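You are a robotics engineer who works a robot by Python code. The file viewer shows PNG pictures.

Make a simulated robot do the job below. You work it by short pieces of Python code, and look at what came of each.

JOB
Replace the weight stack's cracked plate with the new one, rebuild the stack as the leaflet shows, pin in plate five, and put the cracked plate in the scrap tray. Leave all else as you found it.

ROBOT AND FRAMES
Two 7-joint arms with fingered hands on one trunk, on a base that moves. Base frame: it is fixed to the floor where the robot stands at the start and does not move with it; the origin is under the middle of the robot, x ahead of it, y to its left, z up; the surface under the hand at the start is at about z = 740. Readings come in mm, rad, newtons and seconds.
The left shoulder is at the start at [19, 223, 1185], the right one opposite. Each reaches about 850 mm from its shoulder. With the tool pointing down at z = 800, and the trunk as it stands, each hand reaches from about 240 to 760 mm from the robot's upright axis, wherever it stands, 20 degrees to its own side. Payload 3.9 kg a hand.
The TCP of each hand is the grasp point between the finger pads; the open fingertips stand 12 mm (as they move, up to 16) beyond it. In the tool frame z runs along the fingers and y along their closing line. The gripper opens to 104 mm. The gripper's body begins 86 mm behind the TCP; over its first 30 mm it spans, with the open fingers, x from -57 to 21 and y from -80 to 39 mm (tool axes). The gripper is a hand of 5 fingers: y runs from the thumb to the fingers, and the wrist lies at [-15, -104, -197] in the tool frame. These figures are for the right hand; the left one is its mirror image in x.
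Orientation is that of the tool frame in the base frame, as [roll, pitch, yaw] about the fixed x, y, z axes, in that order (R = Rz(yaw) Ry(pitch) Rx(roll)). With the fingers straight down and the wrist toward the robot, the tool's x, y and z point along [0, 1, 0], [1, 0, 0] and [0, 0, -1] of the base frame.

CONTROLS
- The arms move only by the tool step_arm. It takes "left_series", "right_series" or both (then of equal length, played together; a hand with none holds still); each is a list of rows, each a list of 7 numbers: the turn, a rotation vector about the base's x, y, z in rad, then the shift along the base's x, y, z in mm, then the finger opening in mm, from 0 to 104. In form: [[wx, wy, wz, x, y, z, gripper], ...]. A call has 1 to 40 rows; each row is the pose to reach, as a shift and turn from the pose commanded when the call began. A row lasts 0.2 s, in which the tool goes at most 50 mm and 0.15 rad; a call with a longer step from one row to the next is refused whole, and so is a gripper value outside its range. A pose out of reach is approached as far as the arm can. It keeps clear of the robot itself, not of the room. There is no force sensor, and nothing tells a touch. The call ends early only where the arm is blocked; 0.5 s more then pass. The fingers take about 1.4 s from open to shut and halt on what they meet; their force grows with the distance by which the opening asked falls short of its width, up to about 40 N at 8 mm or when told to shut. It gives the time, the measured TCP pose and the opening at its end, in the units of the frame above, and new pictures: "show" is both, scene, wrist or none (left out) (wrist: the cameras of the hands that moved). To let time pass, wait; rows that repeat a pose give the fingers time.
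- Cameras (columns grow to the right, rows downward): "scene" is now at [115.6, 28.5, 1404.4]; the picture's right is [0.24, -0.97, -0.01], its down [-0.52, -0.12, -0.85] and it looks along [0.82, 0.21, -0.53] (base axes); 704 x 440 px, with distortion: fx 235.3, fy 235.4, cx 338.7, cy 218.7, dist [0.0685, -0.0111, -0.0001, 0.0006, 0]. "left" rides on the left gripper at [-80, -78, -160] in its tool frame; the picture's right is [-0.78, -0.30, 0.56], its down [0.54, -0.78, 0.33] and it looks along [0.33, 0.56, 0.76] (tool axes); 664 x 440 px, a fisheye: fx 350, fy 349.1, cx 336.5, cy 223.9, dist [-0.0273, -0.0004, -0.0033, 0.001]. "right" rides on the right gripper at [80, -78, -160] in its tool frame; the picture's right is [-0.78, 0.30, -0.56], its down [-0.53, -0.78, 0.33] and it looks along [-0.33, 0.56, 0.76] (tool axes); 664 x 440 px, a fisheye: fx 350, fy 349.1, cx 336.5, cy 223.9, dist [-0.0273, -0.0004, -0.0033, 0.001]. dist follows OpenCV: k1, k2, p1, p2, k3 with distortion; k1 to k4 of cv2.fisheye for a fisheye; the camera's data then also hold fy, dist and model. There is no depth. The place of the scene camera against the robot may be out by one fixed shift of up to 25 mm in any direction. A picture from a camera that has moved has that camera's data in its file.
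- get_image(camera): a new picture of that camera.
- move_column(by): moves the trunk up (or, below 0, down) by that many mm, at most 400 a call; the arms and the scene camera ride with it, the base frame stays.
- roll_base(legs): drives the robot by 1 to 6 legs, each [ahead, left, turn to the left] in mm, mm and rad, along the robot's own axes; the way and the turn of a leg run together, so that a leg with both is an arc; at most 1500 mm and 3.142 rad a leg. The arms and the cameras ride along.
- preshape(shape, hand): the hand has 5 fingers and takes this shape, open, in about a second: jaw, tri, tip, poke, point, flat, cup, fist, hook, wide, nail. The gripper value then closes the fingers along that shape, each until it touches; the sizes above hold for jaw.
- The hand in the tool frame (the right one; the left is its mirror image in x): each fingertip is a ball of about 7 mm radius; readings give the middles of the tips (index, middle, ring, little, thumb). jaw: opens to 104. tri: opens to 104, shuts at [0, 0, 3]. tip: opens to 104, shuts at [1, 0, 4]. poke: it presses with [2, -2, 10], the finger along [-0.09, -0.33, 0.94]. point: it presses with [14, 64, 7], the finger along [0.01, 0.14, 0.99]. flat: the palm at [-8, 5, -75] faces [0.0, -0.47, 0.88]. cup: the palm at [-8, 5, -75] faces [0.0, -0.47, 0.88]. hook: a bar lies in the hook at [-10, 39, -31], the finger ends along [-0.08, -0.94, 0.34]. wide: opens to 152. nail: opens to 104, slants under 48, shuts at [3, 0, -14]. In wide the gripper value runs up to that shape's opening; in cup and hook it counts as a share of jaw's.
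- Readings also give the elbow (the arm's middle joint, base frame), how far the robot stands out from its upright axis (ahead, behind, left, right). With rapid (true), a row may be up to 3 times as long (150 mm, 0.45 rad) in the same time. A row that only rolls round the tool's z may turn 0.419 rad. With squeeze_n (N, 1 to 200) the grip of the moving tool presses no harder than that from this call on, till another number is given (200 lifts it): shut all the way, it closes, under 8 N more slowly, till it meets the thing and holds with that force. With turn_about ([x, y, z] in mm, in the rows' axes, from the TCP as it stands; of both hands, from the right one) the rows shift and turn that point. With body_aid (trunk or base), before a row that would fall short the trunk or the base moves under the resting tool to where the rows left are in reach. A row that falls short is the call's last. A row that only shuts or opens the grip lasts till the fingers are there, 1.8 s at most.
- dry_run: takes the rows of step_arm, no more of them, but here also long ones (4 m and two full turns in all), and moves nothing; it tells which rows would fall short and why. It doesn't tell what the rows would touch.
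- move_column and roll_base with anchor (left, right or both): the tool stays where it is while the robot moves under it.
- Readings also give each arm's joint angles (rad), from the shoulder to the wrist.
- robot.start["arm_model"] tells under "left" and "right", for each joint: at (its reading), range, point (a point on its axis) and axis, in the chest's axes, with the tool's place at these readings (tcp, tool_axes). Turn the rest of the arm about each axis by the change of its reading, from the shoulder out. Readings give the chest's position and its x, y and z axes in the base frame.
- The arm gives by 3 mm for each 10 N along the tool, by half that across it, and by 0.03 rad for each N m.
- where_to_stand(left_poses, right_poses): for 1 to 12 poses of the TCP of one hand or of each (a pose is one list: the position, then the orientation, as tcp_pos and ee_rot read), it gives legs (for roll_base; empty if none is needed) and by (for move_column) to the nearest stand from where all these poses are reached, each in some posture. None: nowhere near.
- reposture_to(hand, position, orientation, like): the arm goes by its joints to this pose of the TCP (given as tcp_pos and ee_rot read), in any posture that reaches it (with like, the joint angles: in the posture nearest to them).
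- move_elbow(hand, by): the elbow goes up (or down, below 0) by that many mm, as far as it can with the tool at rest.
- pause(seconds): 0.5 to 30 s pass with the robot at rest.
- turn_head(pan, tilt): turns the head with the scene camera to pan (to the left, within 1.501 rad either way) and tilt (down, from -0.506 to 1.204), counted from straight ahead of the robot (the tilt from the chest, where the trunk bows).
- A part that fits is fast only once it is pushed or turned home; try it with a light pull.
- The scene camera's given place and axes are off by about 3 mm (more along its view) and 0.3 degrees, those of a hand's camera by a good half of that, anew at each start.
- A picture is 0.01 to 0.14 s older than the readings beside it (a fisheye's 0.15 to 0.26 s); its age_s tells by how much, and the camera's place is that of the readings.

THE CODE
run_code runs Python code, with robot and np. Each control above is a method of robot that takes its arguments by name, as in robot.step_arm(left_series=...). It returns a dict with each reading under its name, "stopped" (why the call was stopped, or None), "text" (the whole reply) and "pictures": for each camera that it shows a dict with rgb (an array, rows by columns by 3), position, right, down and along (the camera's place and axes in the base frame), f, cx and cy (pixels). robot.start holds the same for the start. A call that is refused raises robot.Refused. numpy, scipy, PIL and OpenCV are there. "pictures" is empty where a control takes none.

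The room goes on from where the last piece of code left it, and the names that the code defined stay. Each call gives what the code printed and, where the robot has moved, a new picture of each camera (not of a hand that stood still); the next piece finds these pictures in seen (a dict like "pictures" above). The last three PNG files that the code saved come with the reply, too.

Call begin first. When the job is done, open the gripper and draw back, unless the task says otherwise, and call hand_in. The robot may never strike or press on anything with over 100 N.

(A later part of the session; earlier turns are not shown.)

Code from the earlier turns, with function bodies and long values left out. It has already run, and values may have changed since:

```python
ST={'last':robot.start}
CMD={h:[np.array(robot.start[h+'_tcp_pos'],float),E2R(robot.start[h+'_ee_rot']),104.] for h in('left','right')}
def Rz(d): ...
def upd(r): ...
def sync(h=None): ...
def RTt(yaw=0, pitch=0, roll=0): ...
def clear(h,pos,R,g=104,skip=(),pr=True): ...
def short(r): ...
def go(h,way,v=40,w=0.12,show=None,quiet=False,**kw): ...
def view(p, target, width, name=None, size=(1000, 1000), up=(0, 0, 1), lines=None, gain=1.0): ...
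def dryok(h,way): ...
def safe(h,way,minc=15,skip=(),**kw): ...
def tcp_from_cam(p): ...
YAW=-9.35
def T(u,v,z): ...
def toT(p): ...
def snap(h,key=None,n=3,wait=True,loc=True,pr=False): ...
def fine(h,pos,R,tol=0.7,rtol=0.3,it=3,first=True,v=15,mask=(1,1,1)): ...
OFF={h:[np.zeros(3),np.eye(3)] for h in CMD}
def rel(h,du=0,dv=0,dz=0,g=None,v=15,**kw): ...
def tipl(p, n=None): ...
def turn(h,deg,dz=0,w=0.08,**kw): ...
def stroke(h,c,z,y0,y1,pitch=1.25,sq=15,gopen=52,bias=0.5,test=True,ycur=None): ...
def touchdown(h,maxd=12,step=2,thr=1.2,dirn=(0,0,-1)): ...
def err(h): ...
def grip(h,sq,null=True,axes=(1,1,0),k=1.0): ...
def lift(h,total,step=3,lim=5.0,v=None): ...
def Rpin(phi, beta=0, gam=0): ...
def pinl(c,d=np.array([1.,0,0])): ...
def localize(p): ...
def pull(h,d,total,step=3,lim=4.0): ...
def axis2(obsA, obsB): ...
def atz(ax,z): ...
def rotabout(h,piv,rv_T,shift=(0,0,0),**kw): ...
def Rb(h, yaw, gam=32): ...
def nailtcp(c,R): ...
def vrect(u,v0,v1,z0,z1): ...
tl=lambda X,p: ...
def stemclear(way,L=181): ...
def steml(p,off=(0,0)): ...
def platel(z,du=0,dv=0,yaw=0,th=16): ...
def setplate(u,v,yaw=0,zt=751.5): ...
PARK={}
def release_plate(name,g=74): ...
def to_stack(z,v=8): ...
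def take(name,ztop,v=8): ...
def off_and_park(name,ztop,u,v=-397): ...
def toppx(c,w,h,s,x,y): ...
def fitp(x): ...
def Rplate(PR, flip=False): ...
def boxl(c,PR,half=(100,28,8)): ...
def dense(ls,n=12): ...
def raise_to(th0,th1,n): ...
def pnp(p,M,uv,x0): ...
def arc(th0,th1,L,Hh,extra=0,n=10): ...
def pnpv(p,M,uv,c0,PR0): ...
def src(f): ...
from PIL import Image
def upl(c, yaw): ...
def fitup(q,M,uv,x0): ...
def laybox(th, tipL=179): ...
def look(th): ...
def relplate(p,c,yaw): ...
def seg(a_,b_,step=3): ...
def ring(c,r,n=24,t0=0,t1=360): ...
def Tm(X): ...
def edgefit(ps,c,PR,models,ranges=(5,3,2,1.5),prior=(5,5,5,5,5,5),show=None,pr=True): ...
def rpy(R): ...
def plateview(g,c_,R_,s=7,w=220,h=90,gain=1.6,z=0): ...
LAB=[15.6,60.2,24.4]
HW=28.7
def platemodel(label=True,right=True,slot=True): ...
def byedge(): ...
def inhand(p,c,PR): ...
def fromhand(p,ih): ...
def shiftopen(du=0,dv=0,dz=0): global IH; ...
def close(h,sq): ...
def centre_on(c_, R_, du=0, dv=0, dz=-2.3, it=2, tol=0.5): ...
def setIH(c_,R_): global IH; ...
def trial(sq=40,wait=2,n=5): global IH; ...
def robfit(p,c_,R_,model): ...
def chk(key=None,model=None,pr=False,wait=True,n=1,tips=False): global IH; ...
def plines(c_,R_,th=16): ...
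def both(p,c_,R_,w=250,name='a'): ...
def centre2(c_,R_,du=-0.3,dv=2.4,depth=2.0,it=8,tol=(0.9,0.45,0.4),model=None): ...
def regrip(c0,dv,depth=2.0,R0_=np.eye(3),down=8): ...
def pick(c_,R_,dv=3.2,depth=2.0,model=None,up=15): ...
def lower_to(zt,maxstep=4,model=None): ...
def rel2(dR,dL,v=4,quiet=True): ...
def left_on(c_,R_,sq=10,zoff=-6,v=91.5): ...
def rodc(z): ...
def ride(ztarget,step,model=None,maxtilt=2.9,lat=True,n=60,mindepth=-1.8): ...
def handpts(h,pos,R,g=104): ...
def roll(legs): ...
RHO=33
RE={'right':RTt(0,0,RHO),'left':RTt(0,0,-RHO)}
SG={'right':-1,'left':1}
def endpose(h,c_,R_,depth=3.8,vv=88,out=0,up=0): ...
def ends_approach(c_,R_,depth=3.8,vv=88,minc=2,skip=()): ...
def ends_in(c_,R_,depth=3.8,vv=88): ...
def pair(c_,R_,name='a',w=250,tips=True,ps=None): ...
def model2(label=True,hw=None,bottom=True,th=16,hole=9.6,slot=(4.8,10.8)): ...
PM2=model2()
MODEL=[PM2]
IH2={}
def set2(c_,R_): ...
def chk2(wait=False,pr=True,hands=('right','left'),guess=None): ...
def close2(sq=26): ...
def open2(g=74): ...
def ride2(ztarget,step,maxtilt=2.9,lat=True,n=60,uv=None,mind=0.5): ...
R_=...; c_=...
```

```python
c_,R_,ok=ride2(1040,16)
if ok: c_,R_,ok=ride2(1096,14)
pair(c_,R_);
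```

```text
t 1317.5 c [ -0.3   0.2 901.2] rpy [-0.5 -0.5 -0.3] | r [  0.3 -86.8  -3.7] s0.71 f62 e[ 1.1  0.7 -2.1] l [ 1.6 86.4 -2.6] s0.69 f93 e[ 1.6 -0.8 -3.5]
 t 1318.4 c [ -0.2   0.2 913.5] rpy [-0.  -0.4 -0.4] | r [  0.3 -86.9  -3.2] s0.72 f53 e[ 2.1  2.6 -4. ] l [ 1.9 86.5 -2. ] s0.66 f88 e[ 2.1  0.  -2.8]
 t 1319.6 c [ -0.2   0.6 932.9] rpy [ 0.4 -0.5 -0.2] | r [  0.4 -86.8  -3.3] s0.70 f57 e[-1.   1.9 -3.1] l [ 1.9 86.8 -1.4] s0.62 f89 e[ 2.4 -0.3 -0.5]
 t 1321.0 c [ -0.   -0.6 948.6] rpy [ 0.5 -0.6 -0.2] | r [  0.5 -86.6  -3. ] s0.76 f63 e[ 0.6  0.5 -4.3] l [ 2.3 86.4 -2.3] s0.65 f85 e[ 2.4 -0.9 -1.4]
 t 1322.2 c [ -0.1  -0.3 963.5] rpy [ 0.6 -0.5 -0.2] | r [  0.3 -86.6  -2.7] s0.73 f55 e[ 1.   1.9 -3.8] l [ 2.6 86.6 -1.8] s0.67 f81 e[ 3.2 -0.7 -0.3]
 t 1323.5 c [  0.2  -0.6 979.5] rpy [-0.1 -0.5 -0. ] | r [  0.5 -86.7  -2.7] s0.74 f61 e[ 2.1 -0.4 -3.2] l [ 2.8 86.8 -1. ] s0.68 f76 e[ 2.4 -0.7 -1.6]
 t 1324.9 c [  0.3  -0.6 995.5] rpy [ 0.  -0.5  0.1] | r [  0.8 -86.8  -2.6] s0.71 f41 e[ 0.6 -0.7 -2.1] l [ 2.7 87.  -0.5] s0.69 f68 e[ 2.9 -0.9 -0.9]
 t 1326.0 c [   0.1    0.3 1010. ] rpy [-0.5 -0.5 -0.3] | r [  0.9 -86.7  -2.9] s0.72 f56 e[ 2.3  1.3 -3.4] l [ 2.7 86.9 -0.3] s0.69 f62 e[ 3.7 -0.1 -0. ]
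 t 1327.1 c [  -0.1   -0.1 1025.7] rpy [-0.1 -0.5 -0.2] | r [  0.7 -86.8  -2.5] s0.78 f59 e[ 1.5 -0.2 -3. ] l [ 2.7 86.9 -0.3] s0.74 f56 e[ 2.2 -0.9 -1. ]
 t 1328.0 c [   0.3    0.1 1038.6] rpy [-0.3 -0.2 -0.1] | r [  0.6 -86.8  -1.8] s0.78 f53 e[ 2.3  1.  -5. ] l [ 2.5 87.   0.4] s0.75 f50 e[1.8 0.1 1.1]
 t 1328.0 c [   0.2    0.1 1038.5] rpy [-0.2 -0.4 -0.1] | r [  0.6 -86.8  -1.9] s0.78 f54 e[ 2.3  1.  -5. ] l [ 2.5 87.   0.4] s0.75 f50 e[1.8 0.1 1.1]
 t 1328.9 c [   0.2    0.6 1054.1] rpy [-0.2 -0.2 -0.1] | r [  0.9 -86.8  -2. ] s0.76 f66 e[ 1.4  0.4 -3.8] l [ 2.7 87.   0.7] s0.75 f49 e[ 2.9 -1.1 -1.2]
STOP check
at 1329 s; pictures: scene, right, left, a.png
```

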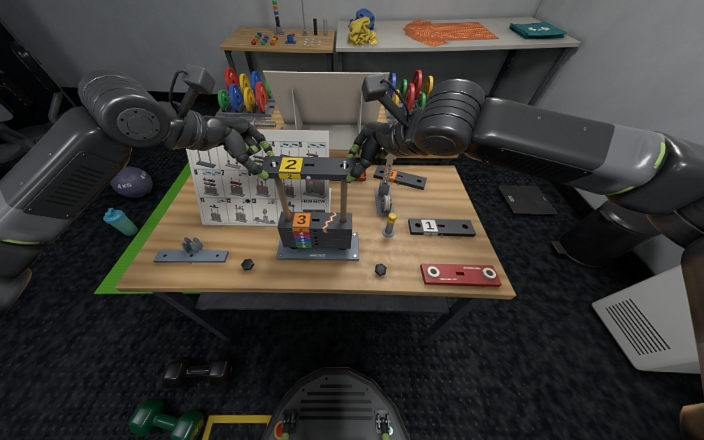

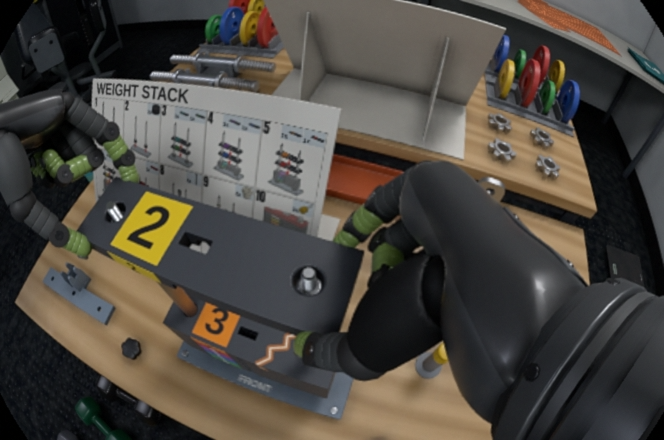

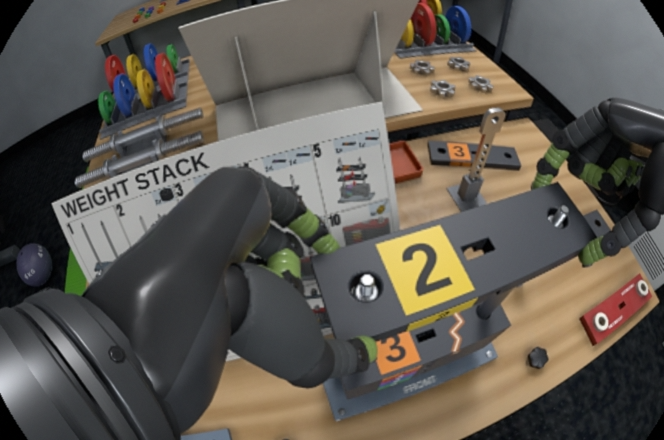

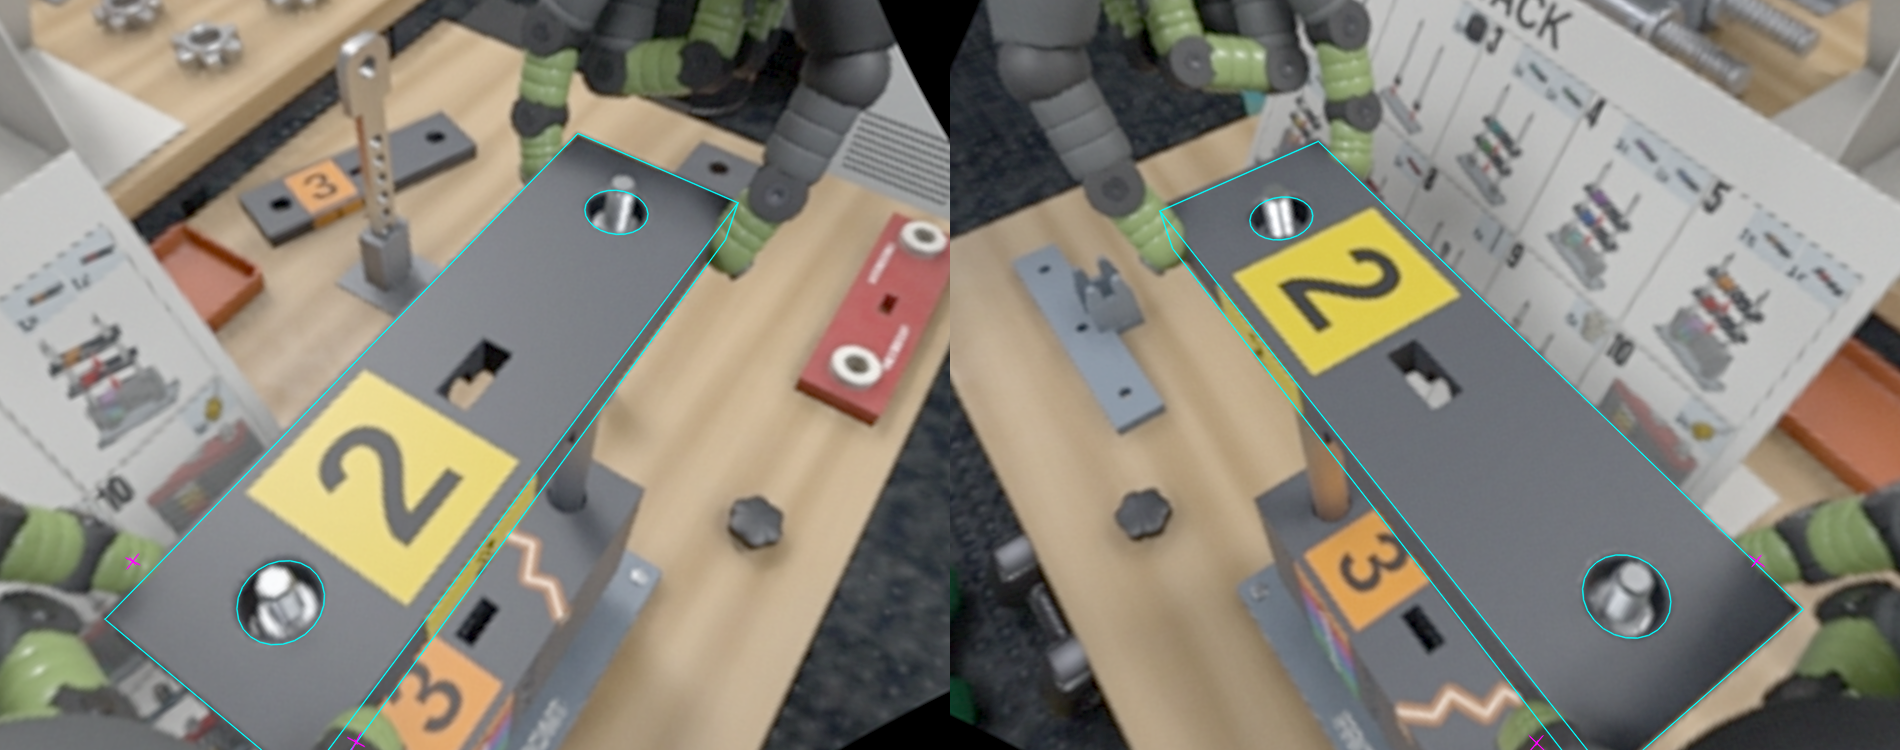

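```python
def tipsin():
    for h in ('right','left'):
        p=ST['ps'][h];tp,tR=tcp_from_cam(p);o=ST['out'][h]
        print(h,ST['last'][h+'_grip_width'],'tool',p['tips'][[0,4]].tolist(),'plate',[np.round(o[2].T@(toT(tp+tR@t)-o[1]),1).tolist() for t in p['tips'][[0,4]]])
c_,R_=chk2();tipsin()
ims=[]
for q,s in ((ST['ps']['right'],1),(ST['ps']['left'],-1)):
    for uu in (30,-30): ims.append(view(q,T(*(c_+[uu,s*86,-6])),60,gain=1.6,size=(480,480),lines=plines(c_,R_)[:1])['out'])
Image.fromarray(np.hstack(ims)).save('a.png')
```

```text
t 1329.4 c [   0.     0.7 1055.4] rpy [ 0.3 -0.3 -0.1] | r [  0.8 -86.8  -1.8] s0.75 f69 e[ 1.3  0.4 -3.9] l [ 2.6 87.2  1.1] s0.73 f47 e[ 2.9 -1.1 -1.2]
right 44.1 tool [[-1.5, 32.0, 4.2], [-1.5, -35.0, 3.8]] plate [[32.8, -85.6, -6.1], [-34.2, -86.1, -5.9]]
left 43.9 tool [[1.9, 31.8, 2.0], [3.1, -34.2, 2.9]] plate [[34.4, 87.5, -1.8], [-31.6, 88.2, -2.7]]
at 1329 s; pictures: a.png
```

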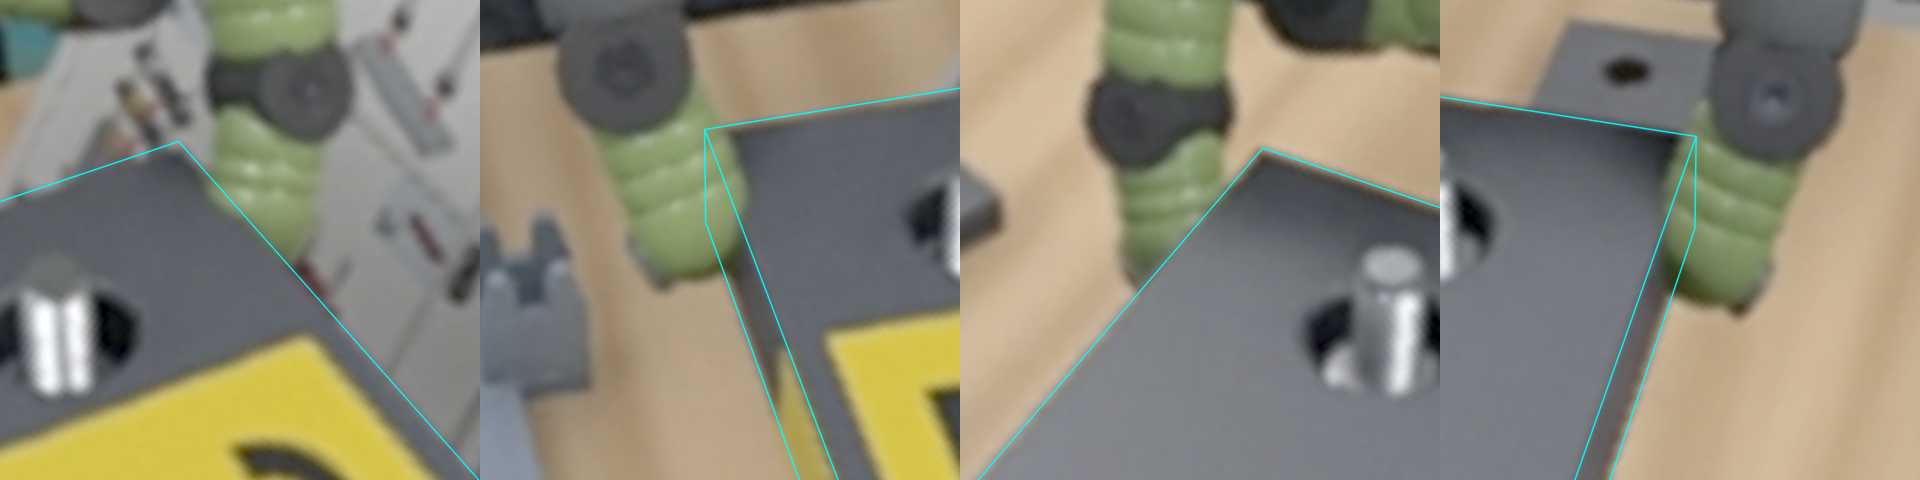

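```python
rel2([0,0,-10],[0,0,-18],v=3);c_,R_=chk2();tipsin()
for i in range(5):
    z0=(c_+R_@[0,86,0])[2]
    rel2([0,0,0],[0,0,-3],v=1.5);c_,R_=chk2(wait=True);z1=(c_+R_@[0,86,0])[2]
    print('  left end moved',round(z1-z0,1))
    if z0-z1<0.6 and rpy(R_)[0]<-3.5: break
tipsin()
```

```text
t 1331.0 c [   0.2    0.7 1041.2] rpy [-2.7 -0.4  0.1] | r [  1.4 -86.3  -3.2] s0.69 f64 e[ 0.5 -0.2 -2.1] l [ 2.6 87.   1.2] s0.78 f49 e[ 3.1  0.1 -0. ]
right 44.1 tool [[-1.5, 32.0, 4.2], [-1.5, -35.0, 3.8]] plate [[33.4, -84.9, -7.1], [-33.6, -85.4, -7.5]]
left 43.9 tool [[1.9, 31.8, 2.0], [3.1, -34.2, 2.9]] plate [[34.4, 87.5, -1.6], [-31.6, 88.4, -2.8]]
 t 1332.2 c [   0.4    0.7 1039.5] rpy [-3.5 -0.5  0.1] | r [  1.5 -86.3  -3.5] s0.65 f60 e[ 0.7 -0.  -2.4] l [ 2.2 88.1  1.2] s0.76 f51 e[ 0.1  0.8 -0. ]
  left end moved -2.9
 t 1333.4 c [   0.2    0.7 1038.6] rpy [-4.2 -0.4  0.1] | r [  1.3 -86.7  -2.9] s0.71 f60 e[ 0.6 -0.  -2.2] l [ 2.  88.2  0.9] s0.78 f53 e[ 0.7 -0.6  0.1]
  left end moved -1.9
 t 1334.6 c [   0.3    0.7 1038.6] rpy [-4.3 -0.3  0. ] | r [  1.4 -86.3  -3.6] s0.67 f60 e[ 0.6  0.1 -2.2] l [ 2.3 88.9  0.3] s0.80 f53 e[2.6 1.8 2.2]
  left end moved -0.1
right 43.9 tool [[-1.5, 32.0, 4.2], [-2.1, -34.3, 3.6]] plate [[33.4, -84.7, -7.3], [-32.9, -85.9, -8.2]]
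left 45.1 tool [[-1.3, 31.8, 4.2], [0.3, -33.8, 2.6]] plate [[34.0, 85.6, -2.8], [-31.5, 88.1, -2.1]]
at 1335 s; pictures: scene, right, left
```

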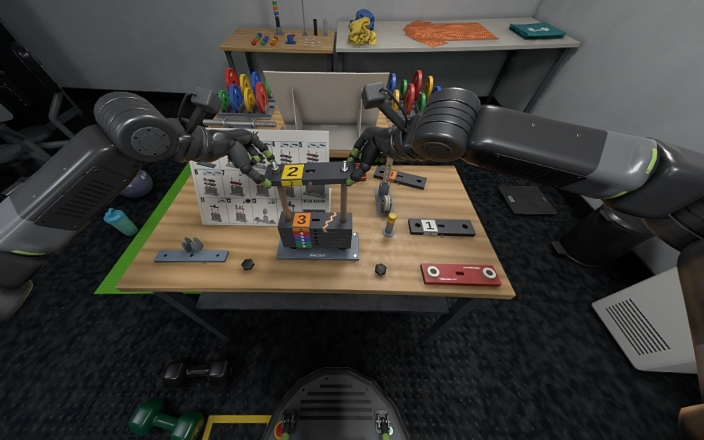

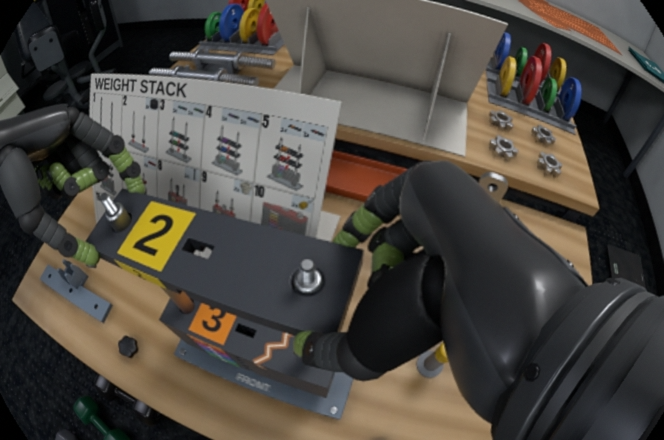

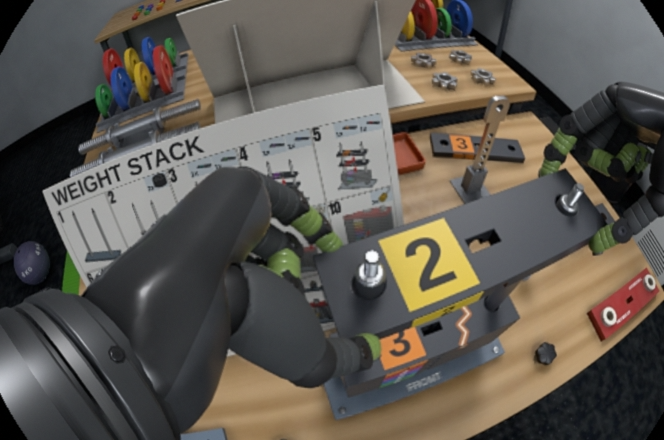

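```python
def regrip_end(h,c_,R_,depth=7.5,vv=86.5,sq=26,it=4):
    go(h,[(None,None,0)],squeeze_n=6,quiet=True);upd(robot.pause(seconds=0.5))
    go(h,[(None,None,68)],quiet=True);set2(c_,R_);c_,R_=chk2()
    for i in range(it):
        e=R_@(np.array([0.7,SG[h]*vv,-depth])-ST['tip'][h])
        if np.abs(e).max()<0.8: break
        rel(h,*(e*0.85),v=3,quiet=True);set2(c_,R_);c_,R_=chk2()
    e0=err(h);close(h,sq);ST['e0'+h]=e0;c_,R_=chk2();tipsin();return c_,R_
c_,R_=regrip_end('left',c_,R_)
for i in range(6):
    r_=rpy(R_)[0]
    if abs(r_)<0.8 or ST['sc']<0.4: break
    rel2([0,0,0],[0,0,min(4,-np.radians(r_)*172)],v=2);c_,R_=chk2()
tipsin()
```

```text
t 1337.8 c [   0.1    0.7 1038.5] rpy [-4.3 -0.5  0.1] | r [  1.1 -86.8  -2.8] s0.71 f57 e[ 0.6 -0.  -2.2] l [ 2.7 88.3 -2. ] s0.76 f53 e[2.1 0.4 1.4]
 t 1338.9 c [   0.2    0.7 1038.6] rpy [-4.3 -0.4  0.1] | r [  1.2 -86.7  -2.8] s0.71 f55 e[ 0.6 -0.  -2.2] l [ 1.2 86.7 -7.5] s0.77 f58 e[ 1.6  0.8 -0.6]
 closed 46.2 1 [ 2.55  0.11 -1.15]
 t 1341.5 c [  -0.1    0.8 1037.9] rpy [-4.6 -0.5  0.3] | r [  1.2 -86.7  -2.9] s0.72 f56 e[ 0.6 -0.  -2.2] l [ 1.5 86.  -6.6] s0.77 f58 e[ 2.6  0.1 -1.2]
right 43.9 tool [[-1.5, 32.0, 4.2], [-1.8, -33.9, 2.9]] plate [[33.3, -85.3, -6.7], [-32.6, -86.4, -6.7]]
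left 46.2 tool [[0.9, 33.3, 3.4], [0.8, -32.3, 3.4]] plate [[34.7, 84.8, -10.3], [-30.9, 85.6, -9.8]]
 t 1342.2 c [   0.     0.7 1038.1] rpy [-4.5 -0.3  0.3] | r [  1.2 -86.9  -2.6] s0.72 f58 e[ 0.7 -0.  -2.6] l [ 1.5 85.8 -5.9] s0.77 f57 e[ 1.6 -0.1 -3.4]
 t 1342.8 c [   0.1    0.3 1040.1] rpy [-3.1 -0.7  0.1] | r [  1.4 -86.4  -3.1] s0.69 f51 e[ 0.8 -0.2 -1.8] l [ 1.6 85.5 -5.9] s0.80 f56 e[ 2.5  1.5 -1.5]
 t 1343.5 c [   0.1    0.5 1042.2] rpy [-2.1 -0.6  0.2] | r [  1.2 -86.7  -2.6] s0.76 f59 e[ 0.8 -0.1 -2.1] l [ 1.6 85.5 -6. ] s0.79 f55 e[ 2.8 -0.1 -3. ]
 t 1344.2 c [  -0.     0.4 1043.8] rpy [-0.8 -0.5  0.3] | r [  1.  -86.9  -1.9] s0.80 f58 e[ 0.8 -0.1 -2.2] l [ 1.6 85.4 -6.1] s0.76 f51 e[ 2.9  0.6 -3.6]
 t 1345.1 c [   0.1    0.1 1046.1] rpy [ 0.7 -0.4  0.2] | r [  1.  -87.   -1.6] s0.79 f59 e[ 0.7 -0.2 -2.2] l [ 1.2 85.9 -5.2] s0.75 f51 e[ 2.6 -0.5 -1.5]
right 43.7 tool [[-1.5, 32.0, 4.2], [-1.5, -34.5, 3.2]] plate [[33.0, -86.0, -5.9], [-33.5, -86.6, -5.2]]
left 45.1 tool [[2.3, 33.5, 4.1], [1.6, -32.8, 3.0]] plate [[34.6, 85.3, -10.3], [-31.6, 85.8, -8.1]]
at 1345 s; pictures: scene, left
```

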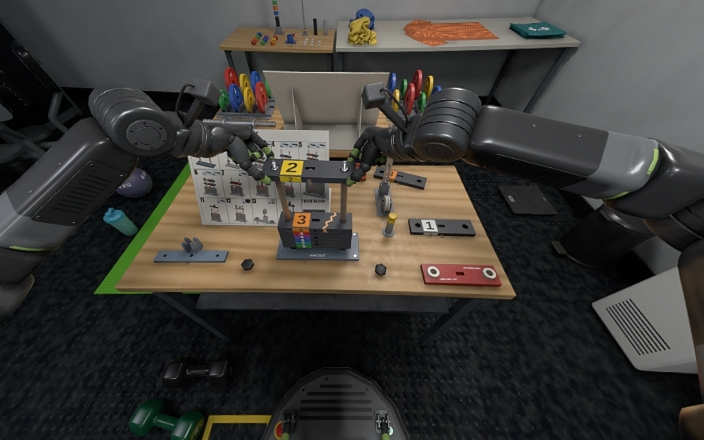

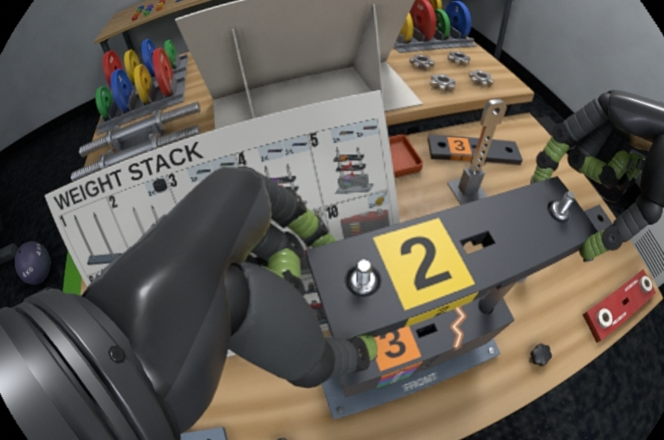

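```python
def cant(h):
    s=SG[h];d={k:np.zeros(3) for k in SG}
    c_,R_=chk2(pr=False);d[h][2]=-(np.radians(3.2+s*rpy(R_)[0])*172);rel2(d['right'],d['left'],v=3);c_,R_=chk2()
    for i in range(6):
        z0=(c_+R_@[0,s*86,0])[2];d[h][2]=-2.5
        rel2(d['right'],d['left'],v=1.5);c_,R_=chk2(wait=True);z1=(c_+R_@[0,s*86,0])[2]
        print('  end moved',round(z1-z0,1))
        if z0-z1<0.6 and abs(rpy(R_)[0])>3.5: return c_,R_
        if abs(rpy(R_)[0])>6: break
    raise RuntimeError('no wedge')
def uncant(h):
    c_,R_=chk2(pr=False)
    for i in range(7):
        r_=rpy(R_)[0]*SG[h]
        if abs(r_)<0.8 or ST['sc']<0.4: break
        d={k:np.zeros(3) for k in SG};d[h][2]=min(5,-np.radians(r_)*172*0.85)
        rel2(d['right'],d['left'],v=2);c_,R_=chk2()
    return c_,R_
c_,R_=cant('right')
c_,R_=regrip_end('right',c_,R_)
c_,R_=uncant('right');tipsin()
```

```text
t 1346.3 c [   0.1   -0.3 1043.7] rpy [ 3.6 -0.5  0.1] | r [  0.9 -87.3  -0.9] s0.77 f59 e[ 2.4  0.  -3. ] l [ 1.2 86.1 -5.1] s0.78 f49 e[ 2.6 -0.6 -1.7]
 t 1347.9 c [   0.    -0.4 1042.3] rpy [ 4.1 -0.4  0.2] | r [  0.9 -87.4  -0.8] s0.80 f64 e[ 2.9 -0.4 -1.6] l [ 1.  86.4 -5.1] s0.80 f50 e[ 2.2 -0.6 -1.6]
  end moved -2.1
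 t 1349.0 c [  -0.    -0.3 1042.2] rpy [ 4.  -0.5  0.2] | r [  1.  -87.6  -1.3] s0.76 f65 e[ 2.9 -0.5  0.6] l [ 0.9 86.4 -5. ] s0.77 f50 e[ 2.1 -0.6 -1.5]
  end moved -0.0
 t 1352.3 c [  -0.1   -0.3 1041.9] rpy [ 4.5 -0.6  0.2] | r [  1.3 -88.4  -2.3] s0.79 f67 e[ 2.4 -1.7 -2.3] l [ 1.1 86.4 -5.2] s0.75 f50 e[ 1.8 -0.4 -0.7]
 t 1353.4 c [  -0.1   -0.3 1042. ] rpy [ 4.5 -0.6  0.2] | r [ -0.  -85.8  -7.7] s0.77 f61 e[ 0.9 -1.5 -3.2] l [ 1.1 86.4 -5.2] s0.75 f49 e[ 1.8 -0.4 -0.7]
 closed 46.8 1 [ 1.25 -2.04 -4.35]
 t 1356.0 c [  -0.2   -0.5 1041.8] rpy [ 4.5 -0.9  0.2] | r [  0.  -87.2  -8.3] s0.75 f59 e[ 1.2 -2.  -4.4] l [ 1.1 86.3 -5.1] s0.73 f49 e[ 1.8 -0.5 -0.7]
right 46.8 tool [[3.4, 32.2, 3.7], [0.9, -33.9, 2.6]] plate [[32.2, -82.7, -10.3], [-33.9, -84.8, -9.7]]
left 45.2 tool [[2.3, 33.5, 4.1], [1.6, -32.8, 3.0]] plate [[34.5, 85.3, -10.2], [-31.8, 86.0, -8.0]]
 t 1357.0 c [  -0.3   -0.4 1042.3] rpy [ 4.3 -1.   0.3] | r [  0.1 -86.8  -7.5] s0.77 f56 e[ 1.4 -0.9 -7.6] l [ 1.2 86.2 -5.1] s0.76 f50 e[ 1.6 -0.5 -0.2]
 t 1357.8 c [  -0.3    0.  1044.8] rpy [ 3.  -0.8  0.2] | r [  0.2 -86.9  -7.4] s0.78 f56 e[ 2.1 -1.  -7.7] l [ 1.2 86.1 -4.9] s0.76 f49 e[ 1.9 -0.2 -0.2]
 t 1358.7 c [  -0.1    0.3 1047.1] rpy [ 1.2 -0.8  0.3] | r [  0.2 -86.7  -7.3] s0.79 f58 e[ 0.9 -1.7 -7.6] l [ 1.2 85.9 -4.9] s0.78 f50 e[ 2.   0.  -0.2]
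 t 1359.4 c [  -0.2    0.6 1048.6] rpy [ 0.2 -0.8  0.3] | r [  0.4 -86.7  -7.6] s0.77 f52 e[ 1.7 -1.3 -6.5] l [ 1.3 85.7 -5.1] s0.75 f50 e[ 1.8  0.1 -0.2]
right 45.7 tool [[2.9, 32.1, 4.4], [0.9, -33.9, 3.2]] plate [[32.5, -82.1, -10.0], [-33.5, -84.0, -9.5]]
left 45.2 tool [[2.3, 33.5, 4.1], [1.6, -32.8, 3.0]] plate [[34.7, 85.1, -10.3], [-31.6, 85.6, -7.9]]
at 1359 s; pictures: scene
```

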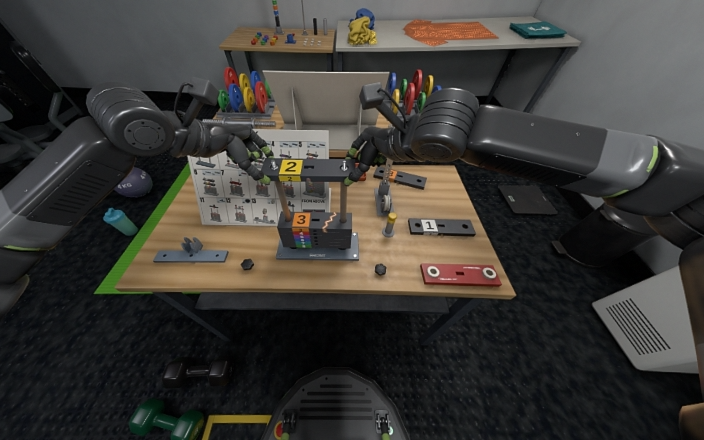

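```python
for h in SG: ST['e0'+h]=err(h)
c_,R_,ok=ride2(1096,16,lat=False,mind=-1.5);tipsin()
pair(c_,R_);print(ok)
```

```text
t 1359.4 c [  -0.2    0.6 1048.6] rpy [ 0.2 -0.8  0.3] | r [  0.4 -86.7  -7.6] s0.77 f52 e[ 1.7 -1.3 -6.5] l [ 1.2 85.7 -5.1] s0.76 f50 e[ 1.8  0.1 -0.2]
 t 1360.5 c [   0.4    2.2 1065.8] rpy [-0.7 -0.9  0.2] | r [  0.7 -87.   -8.6] s0.73 f55 e[ 2.7 -1.  -5.2] l [ 1.1 85.3 -4.9] s0.68 f44 e[ 1.9  1.3 -0.5]
 t 1361.9 c [   0.7    3.1 1082.9] rpy [-0.7 -0.4 -0. ] | r [  0.8 -87.5  -9.1] s0.75 f58 e[ 1.6 -0.8 -3.2] l [ 1.4 85.3 -5.6] s0.67 f38 e[ 2.1  2.2 -0.9]
 t 1362.8 c [   0.3    2.8 1095.7] rpy [-0.7 -0.2  0. ] | r [  0.4 -87.6  -7.8] s0.69 f45 e[ 1.1 -0.9 -1.5] l [ 1.3 85.3 -5.7] s0.63 f33 e[ 3.   2.  -0.7]
right 46.2 tool [[4.1, 32.5, 3.6], [2.4, -33.5, 3.7]] plate [[32.9, -82.3, -8.4], [-33.1, -83.4, -9.8]]
left 45.3 tool [[2.3, 33.5, 4.1], [1.9, -33.3, 3.6]] plate [[34.8, 84.9, -10.6], [-32.0, 85.1, -9.6]]
True
at 1363 s; pictures: scene, right, left, a.png
```

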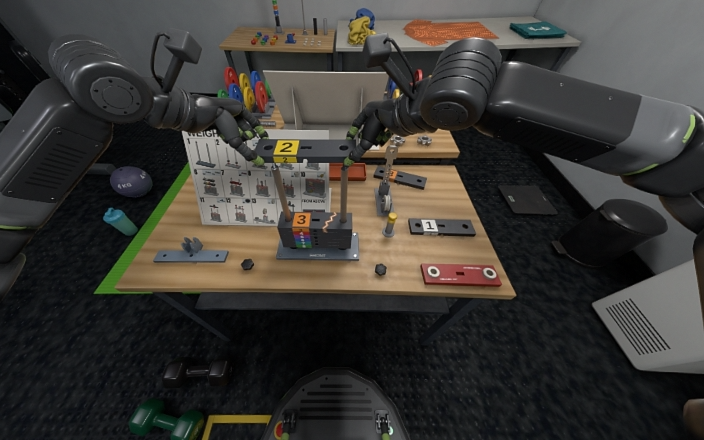

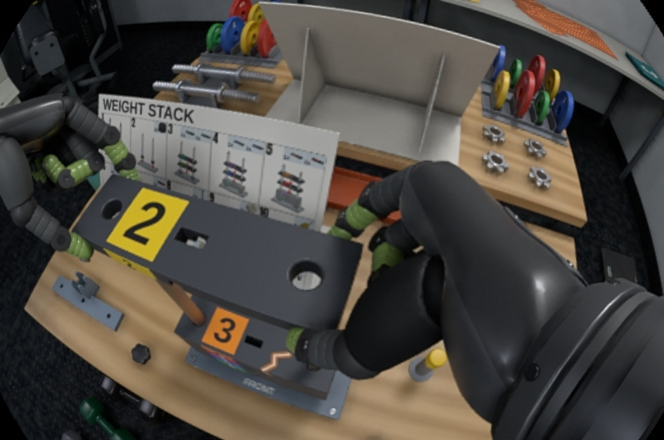

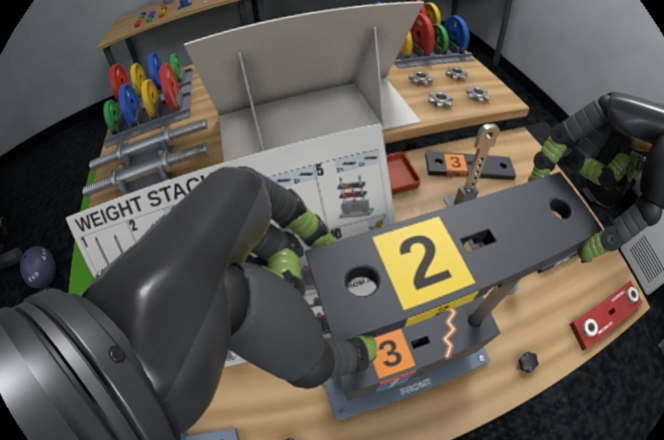

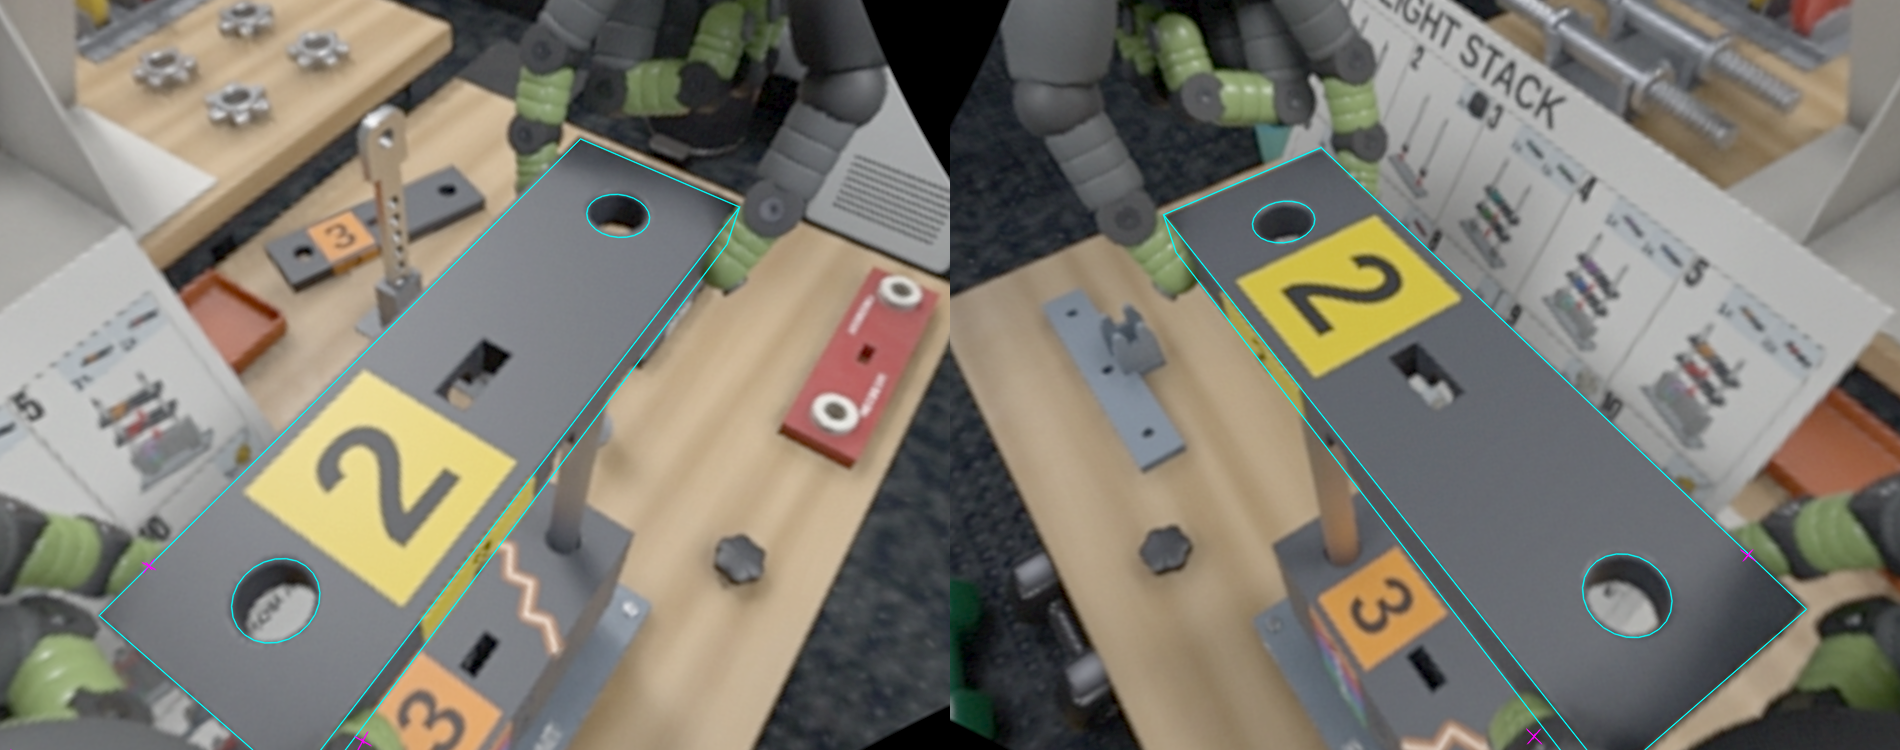

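```python
def mv2(d,v=12,dry=True):
    d=np.array(d,float);n=max(2,int(np.ceil(np.linalg.norm(d)/v*1.3)));t=np.arange(1,n+1)/n;s=0.5*t+0.5*(3*t**2-2*t**3);b=Rz(YAW)@d
    a_={h+'_series':[[0.,0.,0.,*map(float,b*k),float(CMD[h][2])] for k in s] for h in SG}
    if dry:
        tx=robot.dry_run(**a_)['text'].split('\n')[0]
        if not tx.startswith('every row'): raise RuntimeError(tx)
    r=upd(robot.step_arm(**a_))
    for h in SG: CMD[h][0]=CMD[h][0]+b
    if r['stopped'] or short(r): print(r['text'][:300]);sync();raise RuntimeError('move ended early')
def okgrip(mind=-1.5):
    if ST['sc']<0.35 or max(t[2] for t in ST['tip'].values())>mind or max(abs(t[1]) for t in ST['tip'].values())>94: raise RuntimeError('grip check')
mv2([-75,2,3],10);c_,R_=chk2();okgrip()
mv2([-28,0,-150],14);c_,R_=chk2();okgrip()
mv2([0,0,-170],14);c_,R_=chk2();tipsin()
pair(c_,R_,w=400);
```

```text
t 1365.7 c [ -74.8    5.  1099.3] rpy [-0.6 -0.4  0.5] | r [  0.5 -87.7  -7.6] s0.73 f62 e[ 2.8  0.9 -2.3] l [ 0.8 85.6 -4.1] s0.64 f57 e[ 1.4  2.5 -0.7]
 t 1369.1 c [-103.7    5.3  951.5] rpy [-0.5 -0.1 -0. ] | r [  0.3 -88.1  -7.6] s0.65 f105 e[ 0.4  0.  -1.2] l [ 1.1 85.2 -4.9] s0.67 f109 e[1.5 1.7 0.1]
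 t 1372.8 c [-104.     4.2  779.1] rpy [-0.2  0.3  0.3] | r [  0.8 -87.5  -9.2] s0.69 f18 e[ 1.5  0.1 -2.7] l [ 0.8 85.5 -4.4] s0.69 f62 e[ 1.7  0.8 -0.1]
right 46.2 tool [[3.8, 31.9, 4.4], [2.4, -33.5, 3.7]] plate [[32.7, -81.9, -10.6], [-32.7, -83.4, -11.2]]
left 45.4 tool [[2.3, 33.5, 4.1], [1.9, -33.3, 3.6]] plate [[34.3, 85.0, -9.0], [-32.5, 85.5, -8.5]]
at 1373 s; pictures: scene, right, left, a.png
```

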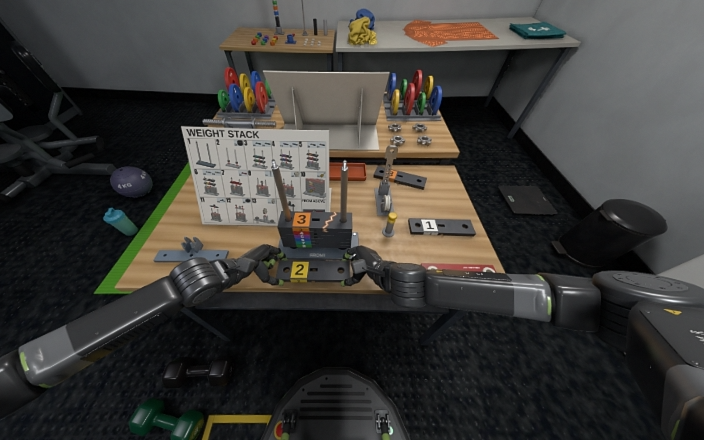

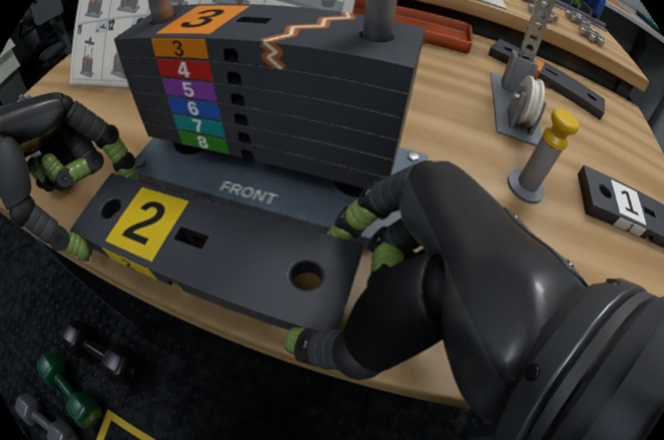

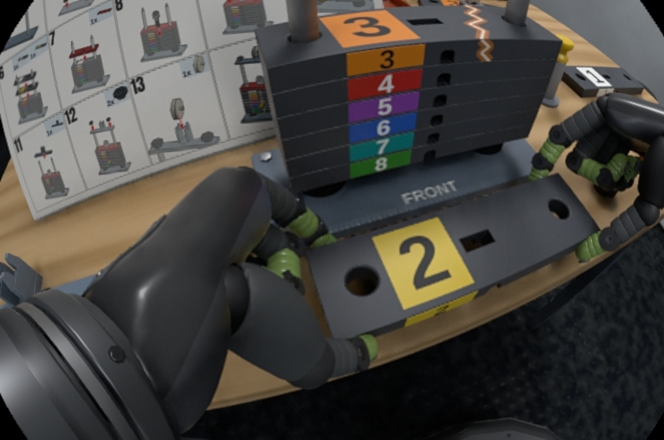

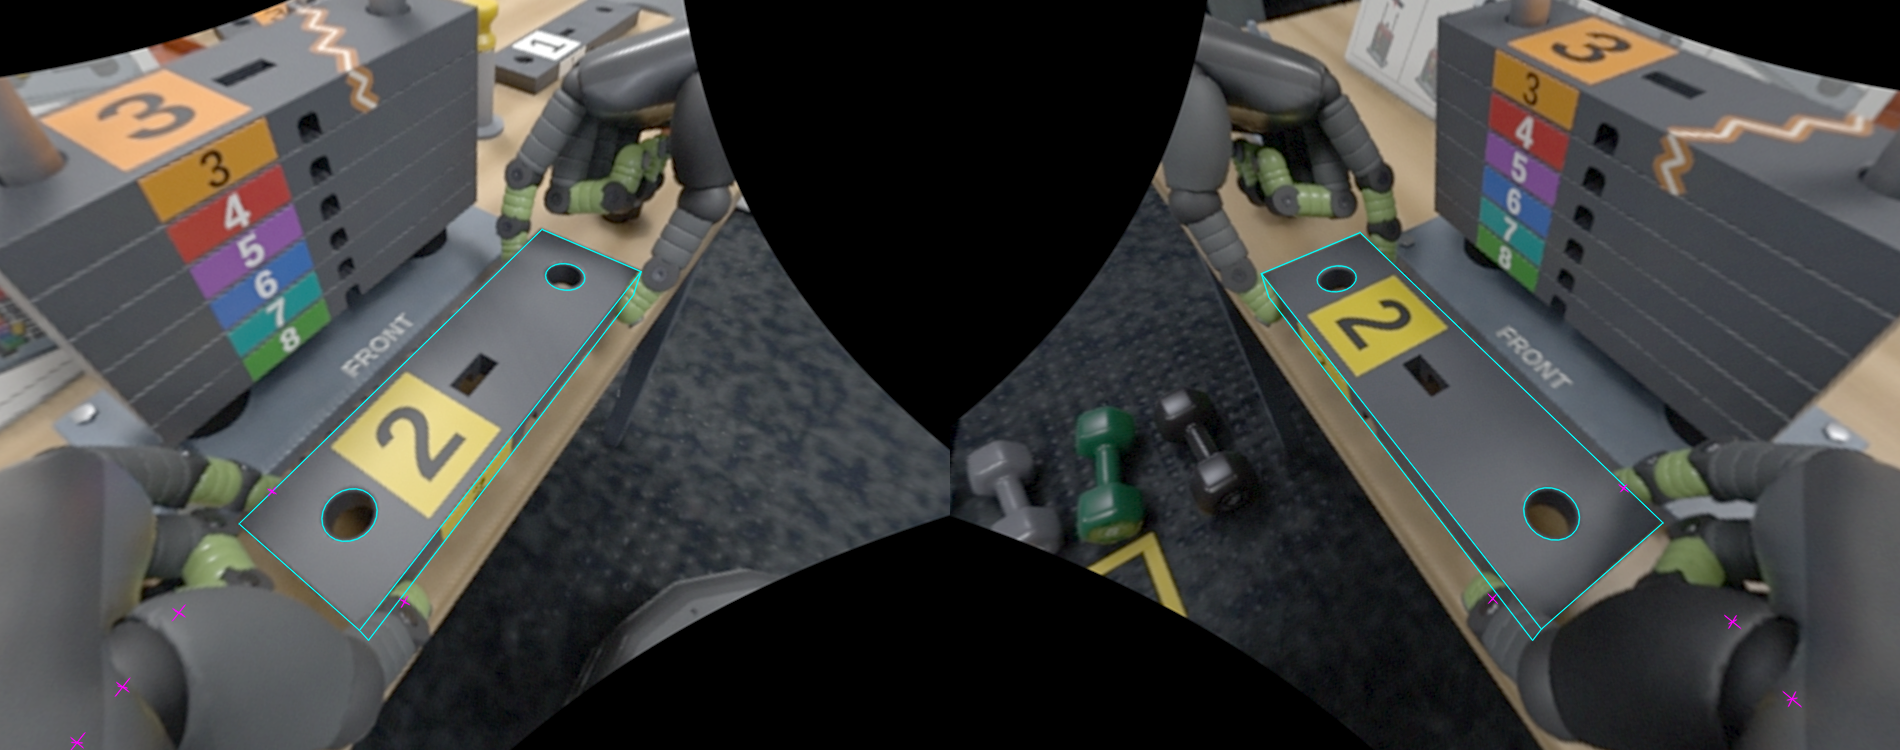

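```python
def down2(zt,step=3,fast=12):
    c_,R_=chk2(pr=False);e0={h:err(h)[0][2] for h in SG};done={h:False for h in SG}
    if c_[2]-zt>fast: mv2([0,0,-(c_[2]-zt-fast+3)],4,dry=False);c_,R_=chk2()
    for i in range(10):
        ze={h:(c_+R_@[0,SG[h]*86,0])[2] for h in SG};d={}
        for h in SG:
            if ze[h]<zt+0.7 or err(h)[0][2]-e0[h]>3.5: done[h]=True
            d[h]=[0,0,0 if done[h] else -min(step,ze[h]-zt+1.0)]
        if all(done.values()): break
        rel2(d['right'],d['left'],v=2);c_,R_=chk2()
    return c_,R_
def release2(g=72,up=14,out=8):
    for sq in (8,2):
        upd(robot.step_arm(left_series=[[0.]*7],right_series=[[0.]*7],squeeze_n=sq));upd(robot.pause(seconds=0.6))
    open2(g)
c_,R_=down2(755.5)
release2();c_[2]=755.3;R_=Rz(rpy(R_)[2]);set2(c_,R_);c_,R_=chk2()
PARK['p2']=(c_.copy(),R_.copy())
rel2([0,-10,30],[0,10,30],v=8);rel2([-10,-20,80],[-10,20,80],v=20)
```

```text
t 1374.6 c [-104.     3.8  766.4] rpy [-0.2  0.1  0.1] | r [  0.6 -87.5  -8.1] s0.79 f0 e[ 0.3 -0.6 -3. ] l [ 1.1 85.1 -5. ] s0.74 f58 e[1.9 1.4 1.6]
 t 1375.3 c [-104.     4.2  763.5] rpy [-0.2  0.4  0.2] | r [  0.6 -87.6  -8. ] s0.78 f14 e[-0.2 -0.8 -3.7] l [ 1.  85.1 -5. ] s0.74 f57 e[1.9 1.8 0.3]
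 t 1376.0 c [-105.3    4.7  759.9] rpy [-0.2  0.3 -0.2] | r [  0.7 -87.5  -8.3] s0.75 f0 e[-0.5 -0.  -3.9] l [ 1.1 85.2 -4.9] s0.75 f54 e[ 0.3  1.7 -0.6]
 t 1376.9 c [-105.8    5.4  759.9] rpy [ 0.3  0.8 -0. ] | r [  0.7 -87.8  -8. ] s0.75 f0 e[-0.1 -1.2 -1.2] l [ 1.1 85.3 -4.8] s0.75 f55 e[0.4 1.8 2. ]
 t 1377.8 c [-105.4    4.5  758.3] rpy [ 0.3 -0.1 -0.2] | r [  0.7 -86.6  -7.3] s0.75 f0 e[-0.  -1.1  1.3] l [ 1.3 85.6 -4.8] s0.72 f56 e[1.1 2.3 4.1]
 t 1382.9 c [-106.5    4.1  755.4] rpy [ 0.1 -0.1 -0.2] | r [  2.8 -85.5  -4.3] s0.78 f14 e[0.6 1.7 1.5] l [ 3.4 83.4 -3.8] s0.78 f54 e[ 3.1 -0.6  4.3]
at 1386 s; pictures: scene, right, left
```

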